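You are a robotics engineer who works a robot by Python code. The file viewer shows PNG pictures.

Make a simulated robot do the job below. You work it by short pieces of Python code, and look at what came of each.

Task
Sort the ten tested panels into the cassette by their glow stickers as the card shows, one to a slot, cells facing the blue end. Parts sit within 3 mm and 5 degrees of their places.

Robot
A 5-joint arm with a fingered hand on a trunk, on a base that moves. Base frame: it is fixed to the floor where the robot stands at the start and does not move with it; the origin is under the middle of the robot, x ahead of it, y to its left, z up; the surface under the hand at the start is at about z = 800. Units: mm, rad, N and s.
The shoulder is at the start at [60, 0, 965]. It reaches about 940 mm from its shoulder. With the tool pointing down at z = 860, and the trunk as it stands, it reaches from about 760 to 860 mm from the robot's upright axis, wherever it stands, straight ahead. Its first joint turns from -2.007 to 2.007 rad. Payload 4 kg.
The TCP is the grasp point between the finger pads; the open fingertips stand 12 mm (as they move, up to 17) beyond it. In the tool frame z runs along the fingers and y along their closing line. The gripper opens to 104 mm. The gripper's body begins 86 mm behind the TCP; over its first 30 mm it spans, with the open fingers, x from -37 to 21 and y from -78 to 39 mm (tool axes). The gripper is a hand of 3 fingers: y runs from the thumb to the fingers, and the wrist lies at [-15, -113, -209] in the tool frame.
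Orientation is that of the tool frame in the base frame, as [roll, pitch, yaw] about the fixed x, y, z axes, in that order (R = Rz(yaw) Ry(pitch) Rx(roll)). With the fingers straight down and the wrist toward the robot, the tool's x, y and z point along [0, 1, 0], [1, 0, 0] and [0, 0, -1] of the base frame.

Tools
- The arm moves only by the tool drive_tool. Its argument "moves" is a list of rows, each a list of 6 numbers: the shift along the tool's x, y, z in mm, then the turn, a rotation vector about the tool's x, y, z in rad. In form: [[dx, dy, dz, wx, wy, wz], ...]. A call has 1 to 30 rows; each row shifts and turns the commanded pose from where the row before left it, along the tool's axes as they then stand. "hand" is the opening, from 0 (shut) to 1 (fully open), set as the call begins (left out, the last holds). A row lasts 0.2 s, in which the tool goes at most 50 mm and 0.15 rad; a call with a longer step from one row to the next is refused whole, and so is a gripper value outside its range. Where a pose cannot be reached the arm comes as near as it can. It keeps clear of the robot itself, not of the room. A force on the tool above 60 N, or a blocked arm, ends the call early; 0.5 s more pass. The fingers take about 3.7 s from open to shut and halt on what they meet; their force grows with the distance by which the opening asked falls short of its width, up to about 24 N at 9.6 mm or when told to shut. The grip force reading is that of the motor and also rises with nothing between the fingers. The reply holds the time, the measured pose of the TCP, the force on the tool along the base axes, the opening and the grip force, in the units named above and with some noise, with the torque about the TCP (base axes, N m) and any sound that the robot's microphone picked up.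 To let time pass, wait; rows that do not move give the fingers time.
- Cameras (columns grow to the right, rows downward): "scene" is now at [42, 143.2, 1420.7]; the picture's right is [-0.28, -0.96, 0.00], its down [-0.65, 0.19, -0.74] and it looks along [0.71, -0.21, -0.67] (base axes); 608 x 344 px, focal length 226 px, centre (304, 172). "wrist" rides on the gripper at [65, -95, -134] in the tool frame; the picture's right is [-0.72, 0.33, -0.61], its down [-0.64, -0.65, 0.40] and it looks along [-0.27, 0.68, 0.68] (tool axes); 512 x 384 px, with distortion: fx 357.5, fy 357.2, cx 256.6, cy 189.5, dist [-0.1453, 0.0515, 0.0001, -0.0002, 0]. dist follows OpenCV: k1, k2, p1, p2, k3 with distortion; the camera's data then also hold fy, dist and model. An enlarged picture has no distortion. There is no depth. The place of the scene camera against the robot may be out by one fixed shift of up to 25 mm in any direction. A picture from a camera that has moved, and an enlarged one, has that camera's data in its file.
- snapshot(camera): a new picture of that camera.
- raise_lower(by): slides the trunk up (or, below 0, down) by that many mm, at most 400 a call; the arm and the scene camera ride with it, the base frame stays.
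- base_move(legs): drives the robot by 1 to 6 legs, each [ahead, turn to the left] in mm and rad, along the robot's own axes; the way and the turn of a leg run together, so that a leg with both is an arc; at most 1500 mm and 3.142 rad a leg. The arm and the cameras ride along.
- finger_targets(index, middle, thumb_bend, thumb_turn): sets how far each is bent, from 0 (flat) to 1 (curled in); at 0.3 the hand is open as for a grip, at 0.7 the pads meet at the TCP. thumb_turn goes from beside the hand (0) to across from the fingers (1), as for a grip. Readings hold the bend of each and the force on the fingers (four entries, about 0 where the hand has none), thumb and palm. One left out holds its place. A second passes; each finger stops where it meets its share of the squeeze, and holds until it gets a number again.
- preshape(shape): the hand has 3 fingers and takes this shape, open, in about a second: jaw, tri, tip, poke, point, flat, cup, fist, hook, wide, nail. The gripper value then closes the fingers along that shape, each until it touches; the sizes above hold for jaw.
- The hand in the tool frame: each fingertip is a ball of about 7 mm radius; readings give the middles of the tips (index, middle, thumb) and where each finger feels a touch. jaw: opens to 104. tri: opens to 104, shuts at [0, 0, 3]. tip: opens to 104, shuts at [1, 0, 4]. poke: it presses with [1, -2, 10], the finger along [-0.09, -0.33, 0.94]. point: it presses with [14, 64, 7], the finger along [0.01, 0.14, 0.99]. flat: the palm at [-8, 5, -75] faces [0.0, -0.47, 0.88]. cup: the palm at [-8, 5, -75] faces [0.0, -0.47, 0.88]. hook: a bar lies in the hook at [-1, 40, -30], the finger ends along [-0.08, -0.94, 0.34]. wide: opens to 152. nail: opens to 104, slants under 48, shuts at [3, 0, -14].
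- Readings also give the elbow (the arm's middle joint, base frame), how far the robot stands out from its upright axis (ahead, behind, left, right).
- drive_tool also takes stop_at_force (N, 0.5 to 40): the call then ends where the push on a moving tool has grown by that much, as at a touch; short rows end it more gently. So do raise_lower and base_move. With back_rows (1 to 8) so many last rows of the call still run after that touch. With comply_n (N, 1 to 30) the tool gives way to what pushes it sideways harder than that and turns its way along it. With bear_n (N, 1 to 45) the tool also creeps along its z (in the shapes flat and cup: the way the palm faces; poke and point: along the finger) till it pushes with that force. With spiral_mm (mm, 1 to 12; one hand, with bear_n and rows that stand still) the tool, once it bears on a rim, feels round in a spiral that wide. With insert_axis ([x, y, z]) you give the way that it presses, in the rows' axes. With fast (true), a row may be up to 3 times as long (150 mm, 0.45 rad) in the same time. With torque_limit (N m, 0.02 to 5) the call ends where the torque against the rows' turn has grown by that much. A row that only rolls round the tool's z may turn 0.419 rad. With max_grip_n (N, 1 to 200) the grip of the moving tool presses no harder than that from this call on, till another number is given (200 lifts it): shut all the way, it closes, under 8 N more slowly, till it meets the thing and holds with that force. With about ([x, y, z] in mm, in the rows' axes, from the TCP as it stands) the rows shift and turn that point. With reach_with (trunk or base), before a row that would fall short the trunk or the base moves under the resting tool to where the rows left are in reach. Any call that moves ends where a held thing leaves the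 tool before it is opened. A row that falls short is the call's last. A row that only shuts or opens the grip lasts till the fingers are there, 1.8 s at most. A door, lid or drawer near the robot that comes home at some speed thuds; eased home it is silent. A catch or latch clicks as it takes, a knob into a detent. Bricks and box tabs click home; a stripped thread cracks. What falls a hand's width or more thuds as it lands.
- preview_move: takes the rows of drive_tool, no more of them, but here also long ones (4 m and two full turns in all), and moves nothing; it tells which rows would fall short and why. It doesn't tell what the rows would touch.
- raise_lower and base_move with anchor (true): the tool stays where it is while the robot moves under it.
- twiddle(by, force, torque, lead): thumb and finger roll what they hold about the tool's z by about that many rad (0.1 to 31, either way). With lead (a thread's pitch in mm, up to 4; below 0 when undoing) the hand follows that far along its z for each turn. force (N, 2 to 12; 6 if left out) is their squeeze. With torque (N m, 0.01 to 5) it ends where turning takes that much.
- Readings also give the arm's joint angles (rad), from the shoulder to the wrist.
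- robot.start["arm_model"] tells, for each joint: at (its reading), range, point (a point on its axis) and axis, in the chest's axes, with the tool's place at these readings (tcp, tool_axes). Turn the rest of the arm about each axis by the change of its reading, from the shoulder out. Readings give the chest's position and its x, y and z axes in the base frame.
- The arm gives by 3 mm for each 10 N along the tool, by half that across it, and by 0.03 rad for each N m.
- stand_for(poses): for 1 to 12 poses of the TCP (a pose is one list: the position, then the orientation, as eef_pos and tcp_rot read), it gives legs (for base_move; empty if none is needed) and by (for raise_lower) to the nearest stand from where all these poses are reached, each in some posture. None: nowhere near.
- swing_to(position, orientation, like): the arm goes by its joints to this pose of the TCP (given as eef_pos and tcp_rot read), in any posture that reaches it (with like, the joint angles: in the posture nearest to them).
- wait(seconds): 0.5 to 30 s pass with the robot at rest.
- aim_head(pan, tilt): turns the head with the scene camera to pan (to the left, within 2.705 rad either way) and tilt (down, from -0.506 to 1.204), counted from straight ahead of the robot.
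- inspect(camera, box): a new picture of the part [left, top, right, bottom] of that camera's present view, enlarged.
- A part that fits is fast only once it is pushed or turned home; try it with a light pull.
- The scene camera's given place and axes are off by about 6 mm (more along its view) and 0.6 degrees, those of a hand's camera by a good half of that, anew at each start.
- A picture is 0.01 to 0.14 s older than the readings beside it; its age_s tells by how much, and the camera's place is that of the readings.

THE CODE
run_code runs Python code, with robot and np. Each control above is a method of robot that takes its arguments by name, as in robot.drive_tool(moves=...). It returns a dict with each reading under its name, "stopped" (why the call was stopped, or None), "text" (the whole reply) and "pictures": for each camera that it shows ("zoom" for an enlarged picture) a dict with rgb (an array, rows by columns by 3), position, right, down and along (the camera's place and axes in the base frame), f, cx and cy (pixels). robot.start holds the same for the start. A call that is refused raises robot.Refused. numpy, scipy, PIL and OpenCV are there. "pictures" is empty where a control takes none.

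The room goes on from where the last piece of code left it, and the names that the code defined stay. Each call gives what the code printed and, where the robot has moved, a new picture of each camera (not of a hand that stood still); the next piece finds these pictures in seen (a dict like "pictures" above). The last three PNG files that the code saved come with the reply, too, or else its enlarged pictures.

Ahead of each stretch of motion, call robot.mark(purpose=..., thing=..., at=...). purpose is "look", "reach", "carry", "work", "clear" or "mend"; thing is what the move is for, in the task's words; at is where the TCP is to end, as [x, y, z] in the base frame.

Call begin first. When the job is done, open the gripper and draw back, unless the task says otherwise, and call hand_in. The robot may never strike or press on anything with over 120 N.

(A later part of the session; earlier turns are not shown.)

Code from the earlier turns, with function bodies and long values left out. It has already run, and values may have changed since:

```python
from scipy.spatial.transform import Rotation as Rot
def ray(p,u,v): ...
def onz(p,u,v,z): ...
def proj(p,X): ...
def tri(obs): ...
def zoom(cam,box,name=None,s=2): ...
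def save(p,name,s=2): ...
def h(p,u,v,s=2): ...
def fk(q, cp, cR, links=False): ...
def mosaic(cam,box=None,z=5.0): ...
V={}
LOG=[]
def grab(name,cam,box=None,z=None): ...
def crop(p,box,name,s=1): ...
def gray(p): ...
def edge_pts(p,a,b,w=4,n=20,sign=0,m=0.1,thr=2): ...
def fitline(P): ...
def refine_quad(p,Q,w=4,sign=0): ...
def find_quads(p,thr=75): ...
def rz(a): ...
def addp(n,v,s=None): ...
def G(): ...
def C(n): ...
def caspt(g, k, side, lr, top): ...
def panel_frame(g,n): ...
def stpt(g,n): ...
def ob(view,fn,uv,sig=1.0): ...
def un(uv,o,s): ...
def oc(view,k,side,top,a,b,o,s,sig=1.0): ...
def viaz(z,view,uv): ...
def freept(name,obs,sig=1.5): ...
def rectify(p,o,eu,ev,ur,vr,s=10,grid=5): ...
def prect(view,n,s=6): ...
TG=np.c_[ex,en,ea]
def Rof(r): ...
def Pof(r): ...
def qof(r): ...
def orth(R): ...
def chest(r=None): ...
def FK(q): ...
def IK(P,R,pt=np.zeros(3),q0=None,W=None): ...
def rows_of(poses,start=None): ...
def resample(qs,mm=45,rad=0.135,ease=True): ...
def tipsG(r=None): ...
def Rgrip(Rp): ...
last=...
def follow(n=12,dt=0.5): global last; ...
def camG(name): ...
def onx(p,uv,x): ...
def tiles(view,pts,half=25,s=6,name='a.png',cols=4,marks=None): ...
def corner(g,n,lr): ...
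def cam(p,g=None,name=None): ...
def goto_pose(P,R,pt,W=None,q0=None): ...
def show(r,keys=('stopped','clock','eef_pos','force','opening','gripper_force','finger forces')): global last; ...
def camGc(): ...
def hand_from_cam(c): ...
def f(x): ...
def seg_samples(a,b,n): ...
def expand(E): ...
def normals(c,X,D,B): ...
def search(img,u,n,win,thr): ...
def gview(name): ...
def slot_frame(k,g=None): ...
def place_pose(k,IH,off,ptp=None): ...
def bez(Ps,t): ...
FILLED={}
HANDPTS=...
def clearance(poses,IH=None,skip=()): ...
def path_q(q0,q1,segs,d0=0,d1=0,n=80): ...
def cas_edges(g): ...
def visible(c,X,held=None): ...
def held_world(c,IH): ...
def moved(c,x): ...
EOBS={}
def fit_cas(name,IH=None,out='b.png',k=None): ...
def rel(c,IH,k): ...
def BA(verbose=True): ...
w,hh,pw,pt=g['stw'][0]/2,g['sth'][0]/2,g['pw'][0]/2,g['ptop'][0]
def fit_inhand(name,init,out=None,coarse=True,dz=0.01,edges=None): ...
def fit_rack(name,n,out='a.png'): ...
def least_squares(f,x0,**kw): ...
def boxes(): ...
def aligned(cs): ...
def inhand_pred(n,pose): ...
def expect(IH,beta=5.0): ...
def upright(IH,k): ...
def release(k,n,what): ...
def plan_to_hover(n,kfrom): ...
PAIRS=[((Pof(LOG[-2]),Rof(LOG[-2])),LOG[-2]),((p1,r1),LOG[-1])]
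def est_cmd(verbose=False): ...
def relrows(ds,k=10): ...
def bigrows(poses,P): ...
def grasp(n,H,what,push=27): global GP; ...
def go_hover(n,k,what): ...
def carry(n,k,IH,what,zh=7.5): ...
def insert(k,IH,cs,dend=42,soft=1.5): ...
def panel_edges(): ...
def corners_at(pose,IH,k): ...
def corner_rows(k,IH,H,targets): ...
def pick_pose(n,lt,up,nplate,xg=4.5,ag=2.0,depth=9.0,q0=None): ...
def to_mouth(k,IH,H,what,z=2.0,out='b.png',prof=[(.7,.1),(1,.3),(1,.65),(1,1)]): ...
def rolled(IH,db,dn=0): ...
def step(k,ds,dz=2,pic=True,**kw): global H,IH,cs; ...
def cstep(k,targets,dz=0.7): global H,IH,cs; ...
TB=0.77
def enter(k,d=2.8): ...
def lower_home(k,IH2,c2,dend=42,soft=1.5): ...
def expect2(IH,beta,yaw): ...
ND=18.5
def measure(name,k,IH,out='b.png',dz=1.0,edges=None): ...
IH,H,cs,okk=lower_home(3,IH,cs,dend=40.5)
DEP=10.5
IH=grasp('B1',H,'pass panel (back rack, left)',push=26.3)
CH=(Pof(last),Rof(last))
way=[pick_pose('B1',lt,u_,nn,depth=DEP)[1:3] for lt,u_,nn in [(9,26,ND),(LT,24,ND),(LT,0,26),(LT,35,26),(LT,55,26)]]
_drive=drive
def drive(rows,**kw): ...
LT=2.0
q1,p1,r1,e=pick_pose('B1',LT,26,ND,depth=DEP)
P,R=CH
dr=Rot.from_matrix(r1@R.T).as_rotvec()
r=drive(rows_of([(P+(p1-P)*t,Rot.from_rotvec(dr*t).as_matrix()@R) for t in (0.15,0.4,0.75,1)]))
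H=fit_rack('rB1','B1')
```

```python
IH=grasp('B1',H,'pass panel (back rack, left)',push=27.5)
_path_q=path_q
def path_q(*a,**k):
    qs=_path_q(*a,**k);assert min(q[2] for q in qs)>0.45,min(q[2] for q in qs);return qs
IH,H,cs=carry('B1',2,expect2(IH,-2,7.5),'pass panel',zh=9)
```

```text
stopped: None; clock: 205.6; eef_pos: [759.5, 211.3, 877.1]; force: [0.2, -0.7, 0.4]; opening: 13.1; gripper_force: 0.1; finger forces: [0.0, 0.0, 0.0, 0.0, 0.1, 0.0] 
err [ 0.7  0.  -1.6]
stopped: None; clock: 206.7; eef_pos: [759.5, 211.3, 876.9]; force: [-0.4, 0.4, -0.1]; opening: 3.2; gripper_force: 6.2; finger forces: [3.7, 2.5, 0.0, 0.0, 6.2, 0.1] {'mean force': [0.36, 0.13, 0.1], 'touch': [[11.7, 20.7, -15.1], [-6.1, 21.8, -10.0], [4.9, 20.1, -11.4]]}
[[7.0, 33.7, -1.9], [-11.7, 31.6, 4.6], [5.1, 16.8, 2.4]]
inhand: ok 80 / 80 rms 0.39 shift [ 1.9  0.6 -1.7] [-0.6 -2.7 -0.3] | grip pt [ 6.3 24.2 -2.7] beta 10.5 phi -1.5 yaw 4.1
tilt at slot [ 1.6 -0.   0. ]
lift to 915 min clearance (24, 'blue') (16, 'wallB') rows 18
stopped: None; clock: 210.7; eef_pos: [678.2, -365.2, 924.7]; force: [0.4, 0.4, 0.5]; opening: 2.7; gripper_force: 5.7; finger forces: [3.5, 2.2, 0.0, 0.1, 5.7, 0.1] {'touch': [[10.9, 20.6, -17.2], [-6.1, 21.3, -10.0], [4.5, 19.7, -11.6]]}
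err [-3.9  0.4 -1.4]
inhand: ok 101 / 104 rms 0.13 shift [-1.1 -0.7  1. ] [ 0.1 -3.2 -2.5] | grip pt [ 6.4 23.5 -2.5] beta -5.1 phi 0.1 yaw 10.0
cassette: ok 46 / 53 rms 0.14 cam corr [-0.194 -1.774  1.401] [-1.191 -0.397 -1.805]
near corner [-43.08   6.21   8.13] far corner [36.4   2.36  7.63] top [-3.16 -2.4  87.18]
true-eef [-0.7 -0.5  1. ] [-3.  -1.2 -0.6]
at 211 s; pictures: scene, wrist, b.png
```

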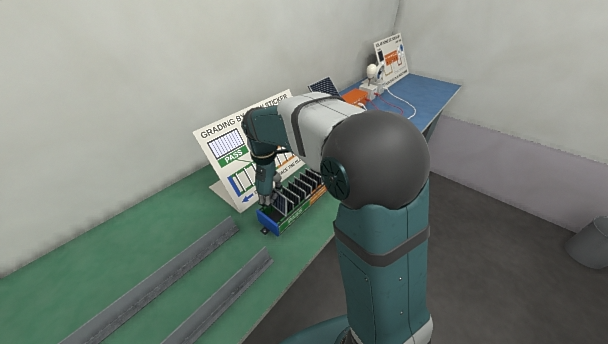

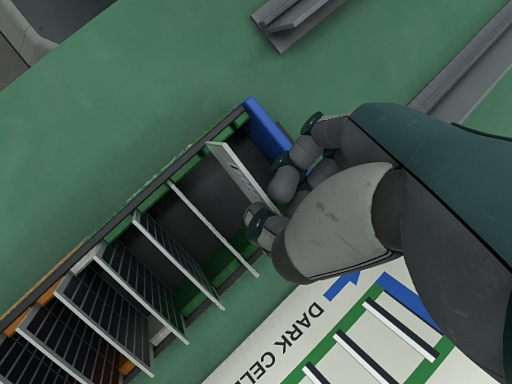

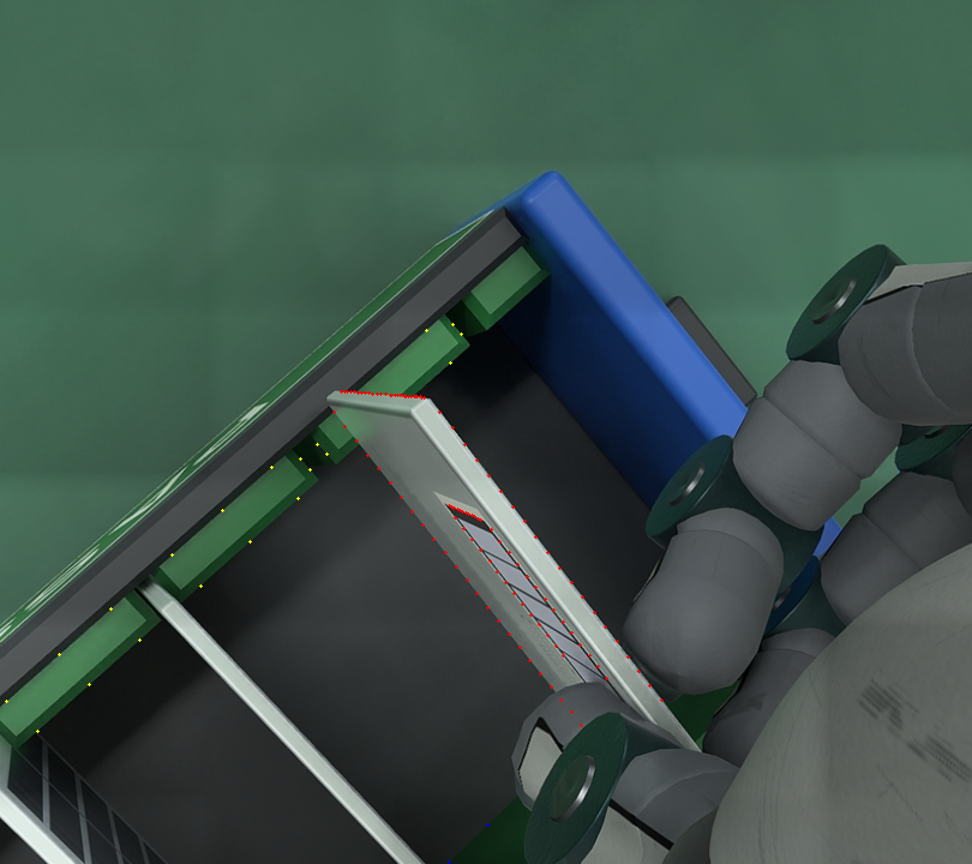

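```python
def safe_depth(k,margin=3.0):
    dep=-(cs[0][2]+cs[1][2])/2;S,Rc=slot_frame(1)
    for d in np.arange(41,25,-0.5):
        P=H[0]+Rc@[0,-0.88*cs[2][1],-(d-dep)];l=(HANDPTS[:,:3]@(H[1]@TG).T+P-S)@Rc
        l=np.vstack([l,(l[5]+l[7])/2,(l[6]+l[8])/2,(l[4]+l[6])/2]);rad=np.r_[HANDPTS[:,3],8,8,8]
        cl=(np.linalg.norm(np.maximum(np.maximum(np.array([-47,14,-50])-l,l-[47,24,7.5]),0),axis=1)-rad).min()
        if cl>=margin: print('depth',d,'clear',cl);return d
IH,H,cs=to_mouth(2,IH,H,'pass panel',z=2.0,out=None)
assert aligned(cs)
assert enter(2)
IH,H,cs,okk=lower_home(2,IH,cs,dend=safe_depth(2));print(okk)
```

```text
stopped: None; clock: 211.8; eef_pos: [683.1, -368.5, 919.4]; force: [-0.4, -0.5, -0.6]; opening: 2.7; gripper_force: 6.2; finger forces: [3.4, 2.2, 0.0, 0.1, 5.7, 0.1] {'touch': [[10.7, 20.3, -16.8], [-5.6, 21.0, -9.5], [3.6, 18.8, -11.6]]}
asked [ 4.2 -4.  -5.8] got [ 4.9 -3.3 -5.3]
inhand: ok 101 / 104 rms 0.15 shift [-0.  -0.   0.1] [ 0.1 -0.2 -0. ] | grip pt [ 6.4 23.5 -2.5] beta -5.3 phi 0.0 yaw 10.0
cassette: ok 45 / 51 rms 0.12 cam corr [-0.061 -1.248  1.196] [-0.959 -0.575 -0.98 ]
near corner [-39.26  -1.64   2.7 ] far corner [40.31 -1.57  2.26] top [ 0.97 -8.25 81.78]
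true-eef [-0.5 -2.7  1.1] [-4.6 -1.  -0.3]
Traceback (most recent call last):
  File "code89", line 10, in <module>
    assert aligned(cs)
           ~~~~~~~^^^^
AssertionError
at 212 s; pictures: scene, wrist, 1202_zoom.png, 1203_zoom.png, 1204_zoom.png
```

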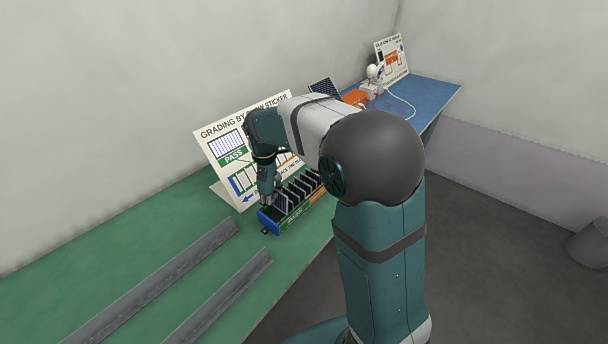

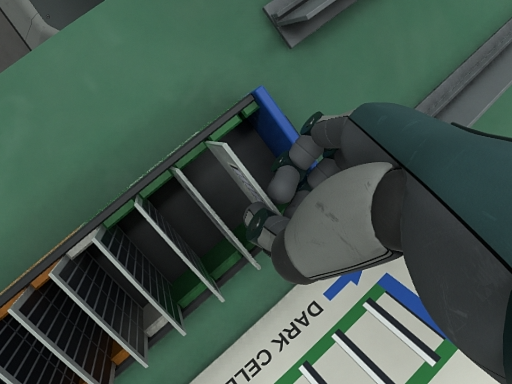

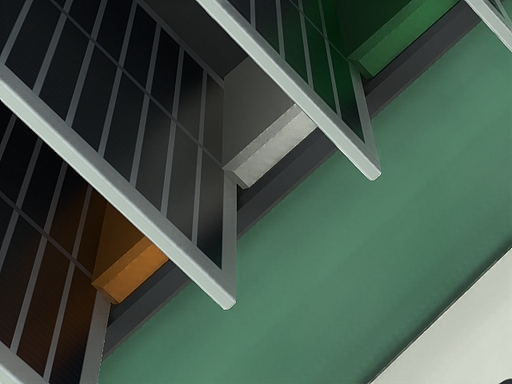

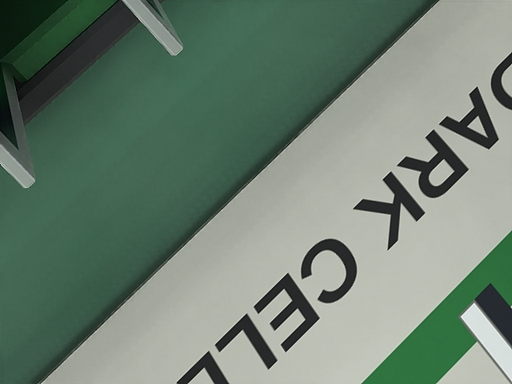

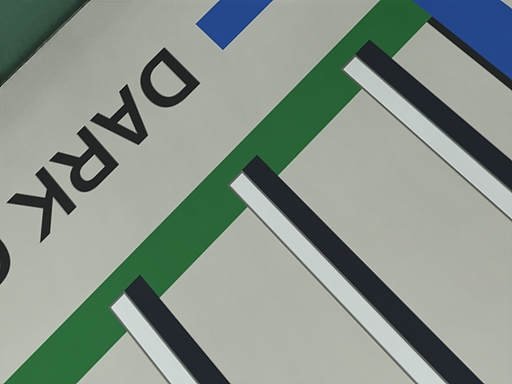

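```python
r=step(2,[(-0.6,1.6,-0.4),(-0.6,1.7,-0.9)],dz=0.5)
assert aligned(cs)
assert enter(2)
IH,H,cs,okk=lower_home(2,IH,cs,dend=safe_depth(2));print(okk)
```

```text
stopped: None; clock: 212.4; eef_pos: [684.1, -368.4, 920.1]; force: [-0.1, -0.3, -0.2]; opening: 2.7; gripper_force: 5.7; finger forces: [3.4, 2.2, 0.0, 0.1, 5.7, 0.0] {'touch': [[10.8, 20.2, -16.3], [-6.5, 20.8, -10.5], [3.6, 19.1, -12.3]]}
inhand: ok 101 / 104 rms 0.14 shift [-0.  0.  0.] [-0.1  0.2  0.1] | grip pt [ 6.4 23.5 -2.5] beta -5.1 phi 0.1 yaw 9.9
cassette: ok 45 / 51 rms 0.09 cam corr [-0.896 -1.435  0.31 ] [-1.209  0.204  0.331]
near corner [-39.45  -0.23   1.99] far corner [40.12 -0.15  1.74] top [ 0.59 -6.64 81.17]
true-eef [-1.8 -1.2 -0.2] [-3.9 -1.2 -0. ]
stopped: None; clock: 213.5; eef_pos: [682.7, -368.5, 913.5]; force: [0.2, -0.7, 0.0]; opening: 2.7; gripper_force: 6.1; finger forces: [3.7, 2.2, 0.0, 0.0, 5.9, 0.1] {'touch': [[10.8, 20.2, -17.7], [-5.5, 21.3, -9.8], [4.4, 18.0, -13.2]]}
inhand: ok 101 / 104 rms 0.14 shift [-0. -0.  0.] [ 0.  -0.1 -0.1] | grip pt [ 6.4 23.5 -2.4] beta -5.2 phi 0.1 yaw 10.0
cassette: ok 44 / 51 rms 0.16 cam corr [-0.685 -0.864  1.623] [-0.534 -0.131 -2.399]
near corner [-39.58   0.92  -3.91] far corner [39.99  0.96 -4.17] top [ 0.48 -5.72 75.26]
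true-eef [-0.5 -0.2  0.5] [-3.7 -1.1  0.6]
depth 39.5 clear 3.011290859065502
stopped: None; clock: 215.4; eef_pos: [685.5, -363.4, 879.3]; force: [0.5, -0.1, -0.2]; opening: 3.5; gripper_force: 4.3; finger forces: [3.4, 0.9, 0.0, 0.0, 4.4, 0.0] {'touch': [[10.8, 19.6, -16.9], [-5.8, 20.8, -9.3], [5.2, 18.3, -11.7]]}
[[7.0, 33.7, -1.9], [-9.9, 31.4, 3.2], [5.3, 15.2, 2.2]]
inhand: ok 77 / 80 rms 0.44 shift [0.  0.1 0.5] [-0.4 -0.8  0.1] | grip pt [ 6.4 23.6 -1.9] beta -0.9 phi 0.0 yaw 9.9
cassette: ok 40 / 44 rms 0.17 cam corr [-0.334 -1.282  0.589] [-0.528 -0.337 -2.355]
near corner [-38.37  -0.27 -39.39] far corner [ 41.2   -0.12 -38.77] top [ 0.79 -0.96 40.49]
true-eef [-2.8 -1.3  0.4] [-4.  -1.   0.2]
True
at 215 s; pictures: scene, wrist, a.png, b.png
```

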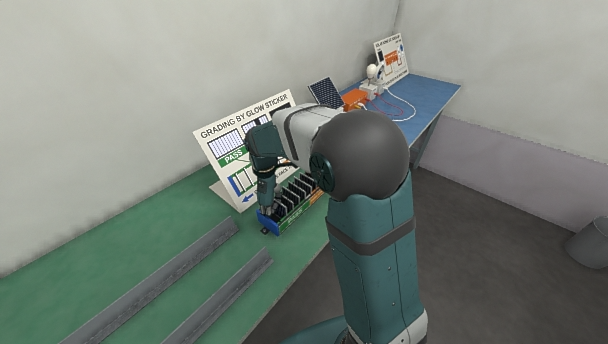

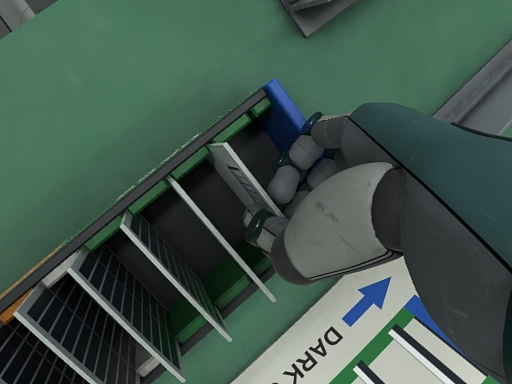

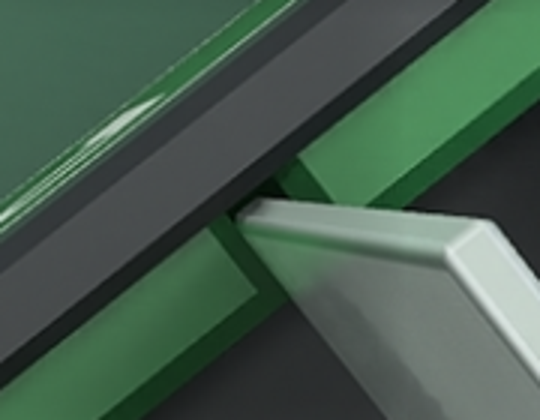

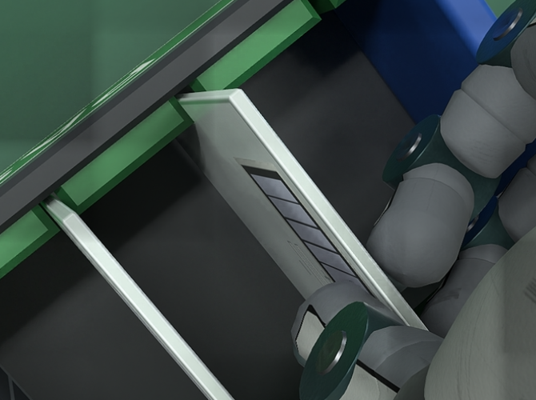

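```python
release(2,'B1','pass panel')
LT=10.0;YW=4.0;DEP=10.0;ND=19.0;NPL=24.3
H=go_hover('F2',2,'pass panel (front rack, second from left)')
```

```text
stopped: None; clock: 216.5; eef_pos: [685.6, -363.4, 879.5]; force: [0.3, -0.7, -0.2]; opening: 12.8; gripper_force: 0.0; finger forces: [0.0, 0.0, 0.0, 0.1, 0.1, 0.1] {'mean force': [0.11, 0.32, -0.11]}
[[7.0, 33.7, -1.9], [-9.9, 31.4, 3.2], [2.9, 6.4, 1.5]]
clear [(0, 'slot2'), (13, 'slot2'), (37, 'slot2')] (13, 'F2') 16
stopped: None; clock: 220.3; eef_pos: [609.6, 116.7, 909.4]; force: [-0.3, 0.2, -0.4]; opening: 13.8; gripper_force: 0.1; finger forces: [0.0, 0.0, 0.0, 0.1, 0.0, 0.0] 
err [-1.7 -0.3  0.9] [[7.0, 33.7, -1.9], [-9.9, 31.4, 3.2], [3.4, 5.8, 0.8]]
rack: ok 76 / 76 rms 0.12 corr [-0.8 -0.  -0.3] true-eef [-0.4 -0.4  0.5] top centre in G [ 7.5 19.8 20.7]
at 220 s; pictures: scene, wrist, a.png
```

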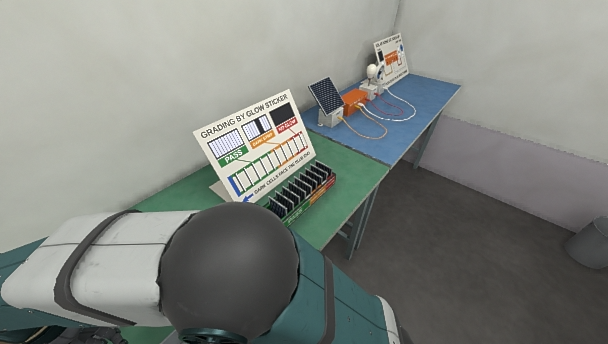

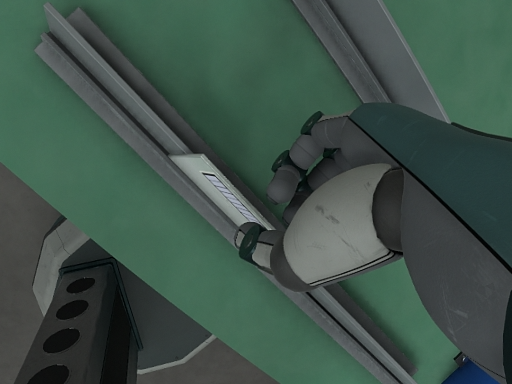

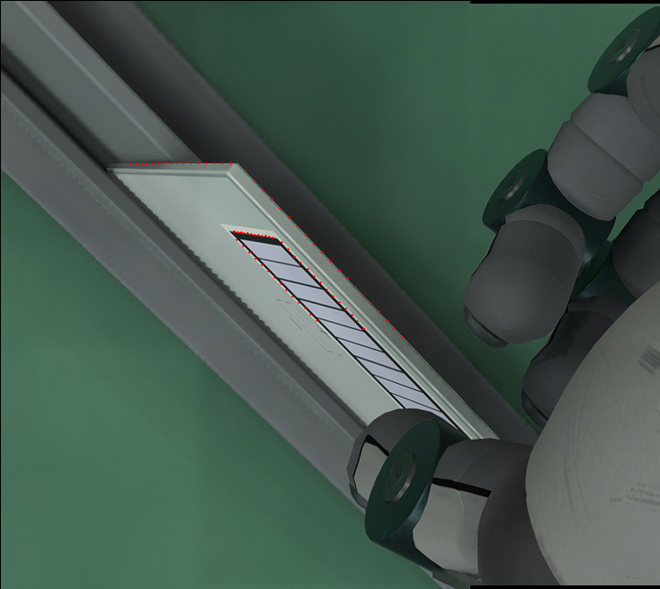

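```python
IH=grasp('F2',H,'pass panel (front rack, second from left)',push=26.6)
IH,H,cs=carry('F2',1,expect2(IH,-4,9.5),'pass panel',zh=10)
```

```text
stopped: None; clock: 221.9; eef_pos: [597.6, 116.6, 880.4]; force: [-0.5, 0.4, 0.2]; opening: 13.8; gripper_force: 0.1; finger forces: [0.0, 0.0, 0.0, 0.0, 0.0, 0.0] 
err [ 0.8 -0.6 -2. ]
stopped: None; clock: 222.7; eef_pos: [597.6, 116.5, 880.7]; force: [0.5, -0.9, -0.1]; opening: 2.9; gripper_force: 7.1; finger forces: [2.9, 4.2, 0.0, 0.1, 7.0, 0.0] {'mean force': [0.04, -0.18, 0.48], 'touch': [[12.2, 21.1, -16.7], [-6.3, 23.0, -10.2], [5.1, 20.4, -11.5]]}
[[7.4, 34.7, -1.0], [-11.5, 33.0, 4.3], [5.0, 17.6, 2.0]]
inhand: ok 80 / 80 rms 0.03 shift [0.5 0.5 0.4] [-0.3 -0.7 -0.9] | grip pt [ 5.3 24.8 -0.4] beta 4.6 phi -7.5 yaw 4.8
tilt at slot [ 0.9 -0.   0. ]
lift to 915 min clearance (12, 'blue') (14, 'wallF') rows 18
stopped: None; clock: 226.8; eef_pos: [681.7, -335.8, 929.3]; force: [0.5, -0.5, -0.5]; opening: 2.1; gripper_force: 7.3; finger forces: [4.5, 2.7, 0.0, 0.0, 7.1, 0.0] {'touch': [[11.6, 21.5, -17.2], [-5.5, 23.4, -10.5], [5.1, 19.7, -12.5]]}
err [-1.2 -0.7 -2. ]
inhand: ok 104 / 104 rms 0.04 shift [-0.8 -0.2 -0.2] [0.3 0.9 0.8] | grip pt [ 5.8 24.6 -1.4] beta -3.1 phi -6.9 yaw 8.6
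cassette: ok 40 / 48 rms 0.17 cam corr [ 0.413 -0.721  1.475] [-0.314 -0.909 -2.246]
near corner [-40.37  -3.02  10.28] far corner [39.2  -2.07 10.06] top [-0.36 -2.18 89.75]
true-eef [-0.1 -1.5  2. ] [-1.2  0.2 -1.9]
at 227 s; pictures: scene, wrist, b.png
```

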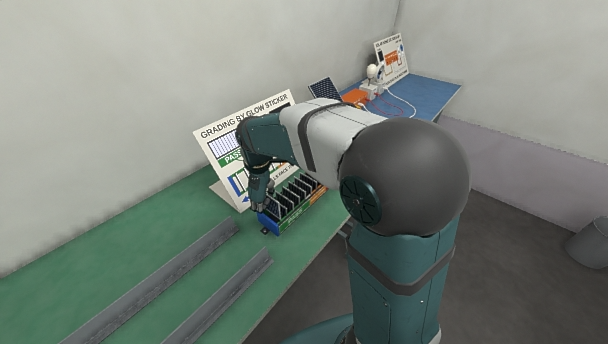

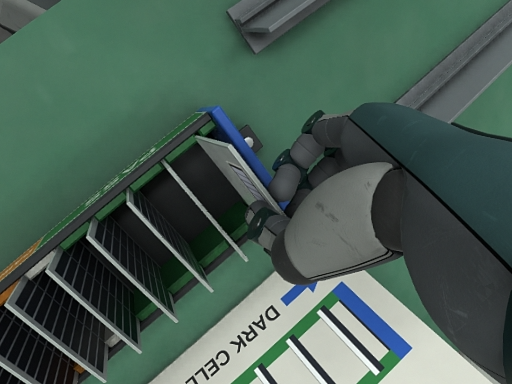

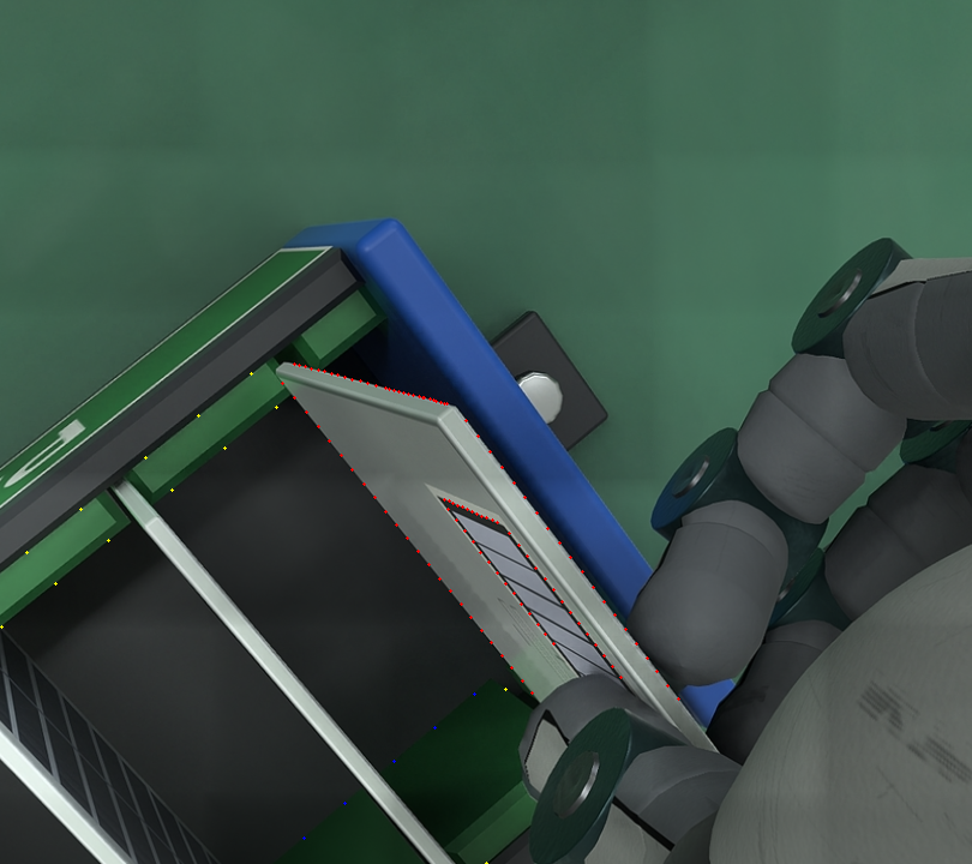

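```python
_ce=cas_edges
def cas_edges(g):
    X,D,B,I=_ce(g);hin,ho,gw=g['hin'][0],g['hout'][0],g['gw'][0];zr=g['zrib'][0];zo=zr+g['zout'][0]
    E=[((-hin-0.8,gw/2,zr),(-hin-4.2,gw/2,zr),8,(0,1,0)),((-ho,5,zo),(-ho,11,zo),3,(1,0,0)),((-hin,5,zr),(-hin,11,zr),3,(-1,0,0)),
       ((-hin-2,13.45,zr+1.5),(-hin-5,13.45,zr+1.5),6,(0,-1,0))]
    x,d,b,i=expand(E);Rc=rz(g['cas'][2])
    return np.vstack([X,x@Rc.T+[g['cas'][0],g['cas'][1],0]]),np.vstack([D,d@Rc.T]),np.vstack([B,b@Rc.T]),np.r_[I,i+10]
c=fit_cas('cF2',IH,out=None);cs=rel(c,IH,1);H=hand_from_cam(c)
ok,tgt,n=EOBS['cF2'];X,D,B,I=cas_edges(G());e=((tgt-proj(c,X))*n).sum(1)
print([(i,int((ok&(I==i)).sum()),round(float(np.mean(e[ok&(I==i)])),2)) for i in range(14) if (ok&(I==i)).any()])
S,Rc=slot_frame(1);F2_=FILLED.pop(2);c2=fit_cas('cB1',None,out=None);FILLED[2]=F2_
save(np.hstack([(rectify(c_,S,Rc[:,1],Rc[:,0],(-12,22),(-48,-28),16)*1.6).clip(0,255).astype(np.uint8) for c_ in(c2,c)]),'a.png',1)
```

```text
cassette: ok 45 / 53 rms 0.17 cam corr [ 0.419 -0.72   1.472] [-0.309 -0.911 -2.331]
near corner [-40.36  -3.02  10.28] far corner [39.21 -2.08 10.06] top [-0.35 -2.19 89.74]
[(0, 17, 0.14), (3, 10, 0.12), (6, 12, 0.1), (8, 1, -0.24), (11, 3, 0.02), (12, 2, 0.23)]
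cassette: ok 63 / 71 rms 0.12 cam corr [-0.184 -1.774  1.4  ] [-1.161 -0.397 -1.923]
at 227 s; pictures: a.png
```

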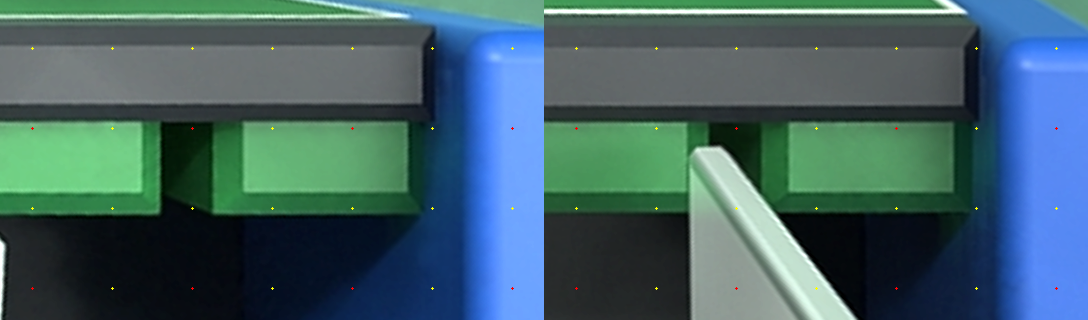

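```python
_boxes2=boxes
def boxes(): return [(b[0],b[1],b[2],(-47,15,-50),(47,23.5,7)) if b[0]=='blue' else b for b in _boxes2()]
IH,H,cs=to_mouth(1,IH,H,'pass panel',z=2.0,out=None)
m=(cs[0]+cs[1])/2
if max(abs(m[0]),abs(m[1]))>1.1:
    r=step(1,[(-m[0]-.1,-m[1],-0.3),(-m[0]-.1,-m[1],-max(0.3,m[2]-1.7))],dz=0.5)
assert aligned(cs)
print(enter(1))
HANDPTS[3:,1]+=1.5;HANDPTS[3:,2]+=1.0
dend=safe_depth(1)
```

```text
stopped: None; clock: 227.9; eef_pos: [684.3, -333.9, 922.7]; force: [0.4, 0.0, -0.7]; opening: 2.1; gripper_force: 7.1; finger forces: [4.4, 2.6, 0.0, 0.1, 7.1, 0.1] {'touch': [[10.9, 20.7, -17.3], [-6.1, 23.0, -9.7], [4.8, 20.3, -11.8]]}
asked [ 0.2  2.1 -8.2] got [ 2.6  1.9 -6.6]
inhand: ok 104 / 104 rms 0.03 shift [ 0.  0. -0.] [ 0.1 -0.   0. ] | grip pt [ 5.8 24.6 -1.5] beta -3.1 phi -7.0 yaw 8.6
cassette: ok 48 / 54 rms 0.17 cam corr [ 0.205 -1.092  0.88 ] [-0.706 -0.797 -0.718]
near corner [-39.19  -0.23   3.2 ] far corner [40.38 -0.3   2.95] top [ 0.84 -0.06 82.65]
true-eef [-1.7 -1.4  1.5] [-4.5 -1.4 -0.6]
stopped: None; clock: 228.8; eef_pos: [683.0, -333.9, 916.5]; force: [0.1, 0.2, -0.8]; opening: 2.5; gripper_force: 7.1; finger forces: [4.4, 2.7, 0.1, 0.0, 7.1, 0.0] {'touch': [[11.5, 21.4, -17.1], [-6.4, 22.2, -9.8], [5.2, 19.6, -11.9]]}
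inhand: ok 104 / 104 rms 0.02 shift [-0. -0. -0.] [-0.  0. -0.] | grip pt [ 5.8 24.6 -1.5] beta -3.1 phi -7.0 yaw 8.6
cassette: ok 46 / 53 rms 0.18 cam corr [-0.923 -0.459  1.297] [-0.348 -0.03  -0.523]
near corner [-40.6    0.17  -2.1 ] far corner [38.97  0.04 -2.42] top [-0.5   0.3  77.31]
true-eef [-1.8 -1.   2.3] [-2.2  1.2 -1.5]
True
depth 34.5 clear 3.460480026967959
at 229 s; pictures: scene, wrist, a.png
```

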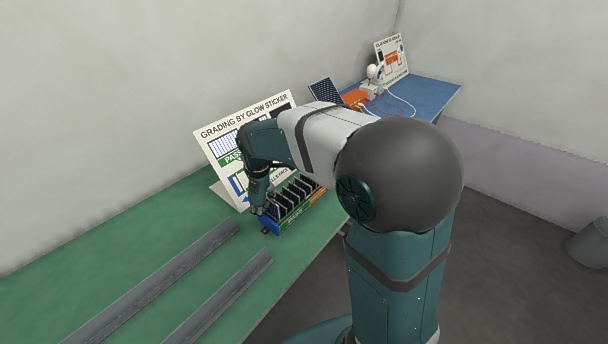

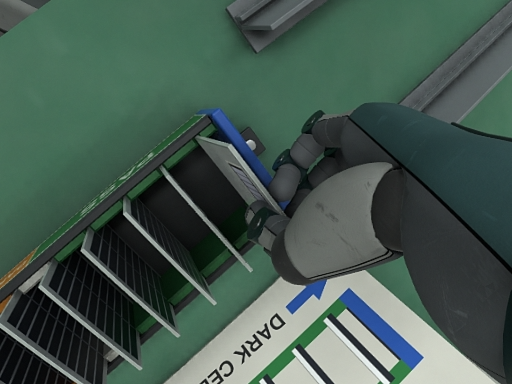

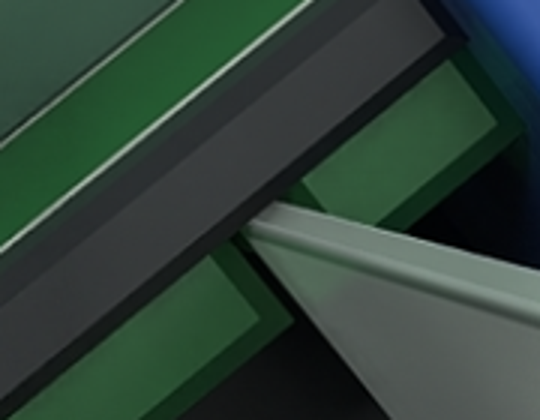

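```python
IH,H,cs,okk=lower_home(1,IH,cs,dend=34);assert okk
release(1,'F2','pass panel')
q0=IK(Pof(last),Rof(last))[0];P=FK(q0)[0];Rc=slot_frame(1)[1]
q1,p1,r1,e=IK(np.array([665,-375,1020.]),Rgrip(Rc@rz(np.pi/2+0.1)),q0=q0)
A=P+Rc@[0,3,22]
qs=path_q(q0,q1,[[P,P+Rc@[0,3,2],A],[A,A+[0,0,70],p1]],d0=35,d1=0,n=80)
i=next(i for i,q in enumerate(qs) if FK(q)[0][2]>P[2]+5);poses=[FK(qs[i])]+resample(qs[i:]);print(clearance(poses))
robot.mark(purpose='clear',thing='the filled cassette',at=p1.round().tolist())
r=drive(bigrows(poses,Pof(last)),max_grip_n=200)
r=robot.preshape(shape='jaw');show(r)
grab('fin','wrist');grab('sfin','scene',[245,155,347,240]);save(V['fin'],'a.png',0.55);save(V['sfin'],'b.png',1.8)
```

```text
stopped: None; clock: 231.0; eef_pos: [683.3, -333.2, 886.5]; force: [-0.4, -0.6, -1.1]; opening: 4.0; gripper_force: 1.9; finger forces: [0.9, 1.0, 0.0, 0.0, 1.9, 0.0] {'touch': [[11.0, 20.6, -17.1], [-5.9, 22.2, -10.7], [3.6, 20.2, -12.0]]}
[[7.1, 34.4, -2.6], [-11.1, 32.3, 3.9], [4.7, 17.0, 2.3]]
inhand: ok 72 / 80 rms 0.01 shift [-0.1 -0.4  0.3] [ 0.4  0.3 -0.4] | grip pt [ 5.7 24.2 -1.2] beta -2.7 phi -7.2 yaw 9.1
cassette: ok 43 / 49 rms 0.23 cam corr [-1.654 -1.717 -0.075] [-0.55   0.746 -2.729]
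near corner [-40.39  -0.23 -33.68] far corner [ 39.18  -1.02 -34.15] top [-0.13  0.15 45.65]
true-eef [-1.9 -1.5  0.9] [-4.9 -0.5 -2.6]
stopped: None; clock: 232.1; eef_pos: [682.8, -333.5, 886.7]; force: [-0.4, -0.2, 0.9]; opening: 13.3; gripper_force: 0.1; finger forces: [0.0, 0.1, 0.0, 0.1, 0.1, 0.0] {'mean force': [-0.18, 0.05, -0.09]}
[[7.1, 34.4, -2.6], [-11.2, 31.3, 3.5], [2.2, 7.5, 1.8]]
[(2, 'slot1'), (15, 'slot1'), (46, 'slot1'), (79, 'slot1'), (100, 'slot1'), (109, 'slot1')]
stopped: None; clock: 233.8; eef_pos: [665.2, -374.9, 1020.1]; force: [0.1, -0.3, 0.3]; opening: 13.5; gripper_force: 0.1; finger forces: [0.0, 0.1, 0.1, 0.1, 0.0, 0.0] 
stopped: None; clock: 234.7; eef_pos: [665.5, -374.8, 1019.6]; force: [-0.2, -0.2, -0.3]; opening: 97.2; gripper_force: 0.0; finger forces: [0.1, 0.0, 0.0, 0.0, 0.0, 0.0]
at 235 s; pictures: scene, wrist, a.png, b.png
```

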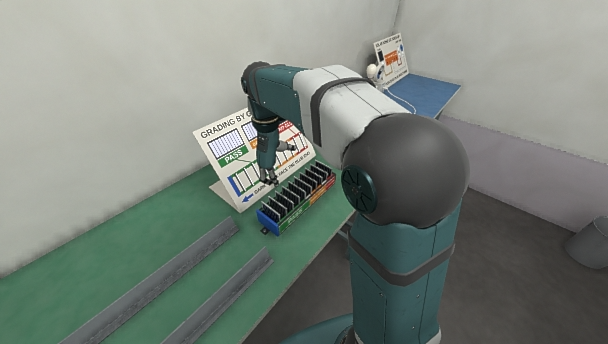

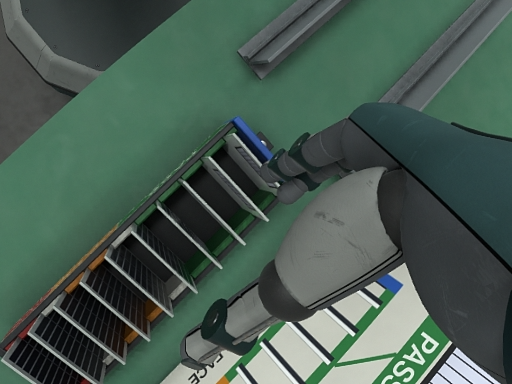

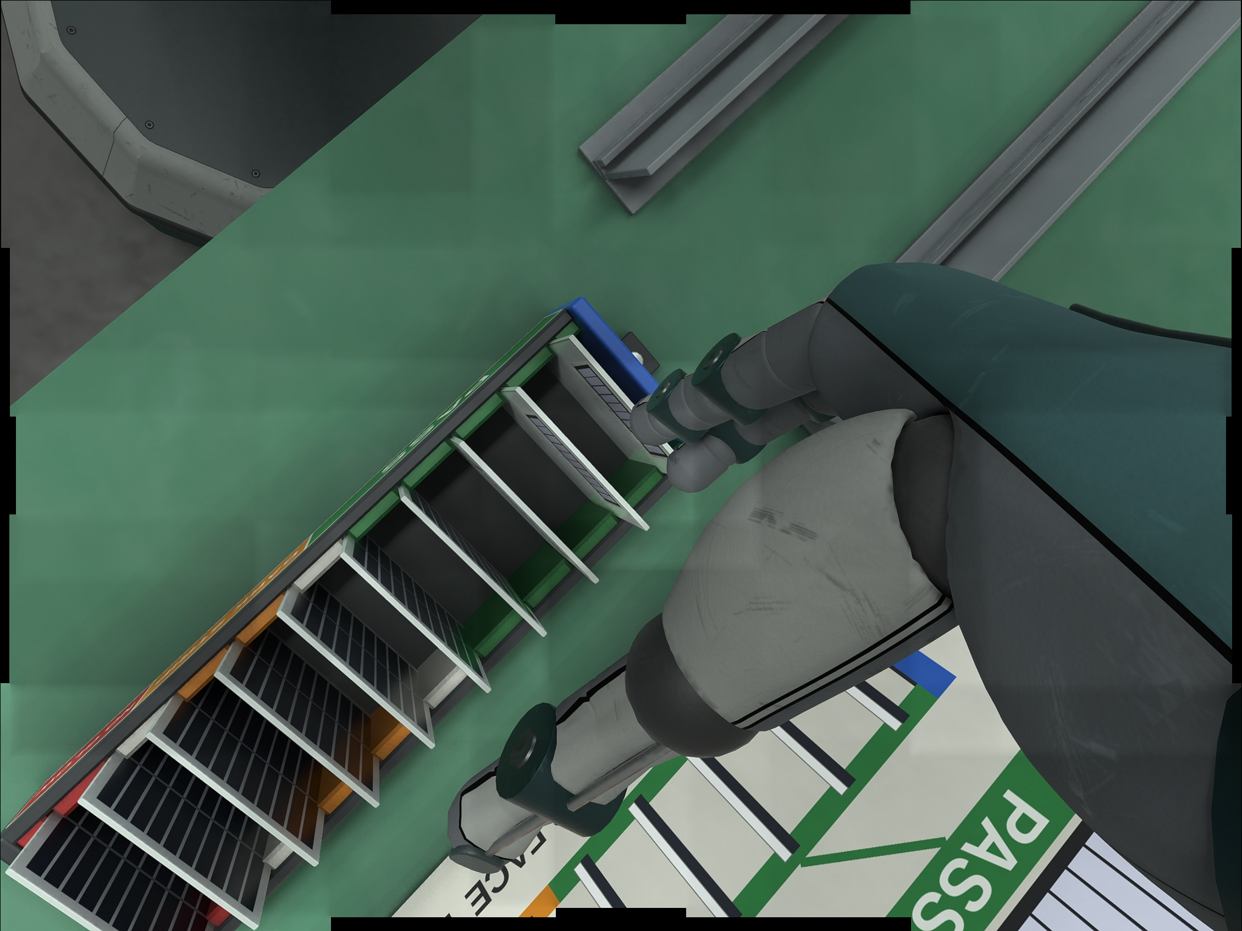

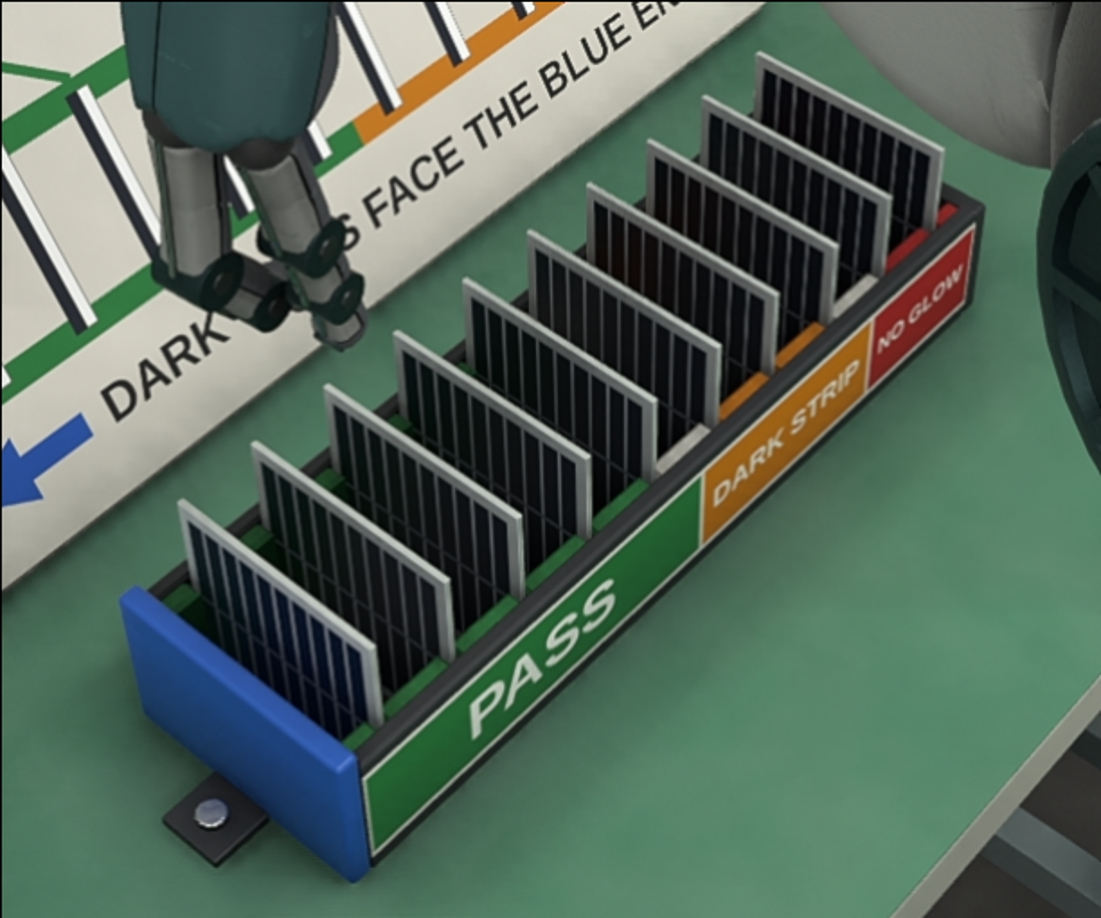

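```python
cw=fit_cas('fin',None,out=None);cz=cam(V['sfin'])
sn=[(374,646),(448,578),(520,514),(589,454),(655,398),(719,344),(778,293),(836,243),(890,196),(942,149)]
sf=[(180,503),(253,443),(326,386),(395,332),(464,279),(529,231),(588,184),(648,141),(704,97),(757,54)]
wn=[(571,337),(517,389),(461,442),(403,497),(343,555),(280,614),(216,674),(149,737),(80,803),(7,872)]
wf=[None,(647,528),(597,581),(545,634),(489,690),(433,746),(377,805),(317,863),(256,926),None]
g=G();print('seated top would be at',2*pw+g['zfl'][0]-g['zrib'][0]-1.5)
for k in range(1,11):
    S,Rc=slot_frame(k);X,e=tri([h(cz,*sn[k-1],1.8),h(cw,*wn[k-1],0.55)]);a=(X-S)@Rc
    if wf[k-1]: b=(tri([h(cz,*sf[k-1],1.8),h(cw,*wf[k-1],0.55)])[0]-S)@Rc
    else:
        o,d=ray(*h(cz,*sf[k-1],1.8));o=(o-S)@Rc;d=d@Rc;b=o+d*(a[0]+2*pw-o[0])/d[0]
    print(k,FILLED[k],a.round(1),b.round(1))
print([l['text'] for l in LOG if 'sound' in l['text'] or 'thud' in l['text'] or 'crack' in l['text']])
```

```text
cassette: ok 70 / 80 rms 0.08 cam corr [-0.942 -0.898 -0.523] [-0.662  0.857 -1.233]
seated top would be at 36.25439029309905
1 F2 [-39.7   0.1  35.4] [39.8 -0.5 33.2]
2 B1 [-39.3   0.1  36. ] [39.7  0.7 34.9]
3 B3 [-39.4   0.3  36.8] [40.2  0.4 34.7]
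4 F4 [-39.3   0.4  37. ] [40.2  0.6 34.9]
5 B5 [-38.9  -0.1  35.9] [39.8 -0.2 35.3]
6 F1 [-39.   -0.5  35.5] [39.4 -0.1 35.1]
7 B4 [-39.   -0.3  35.3] [40.2 -0.1 34.6]
8 F5 [-39.   -0.5  35.3] [39.3  0.3 34.5]
9 B2 [-38.6  -1.   34.5] [39.4  0.3 34.7]
10 F3 [-38.6  -0.9  35.4] [41.  -0.9 33.7]
[]
at 235 s; pictures: none, as the robot has not moved
```

Request:
hand_in()

```text
Handed in.
```

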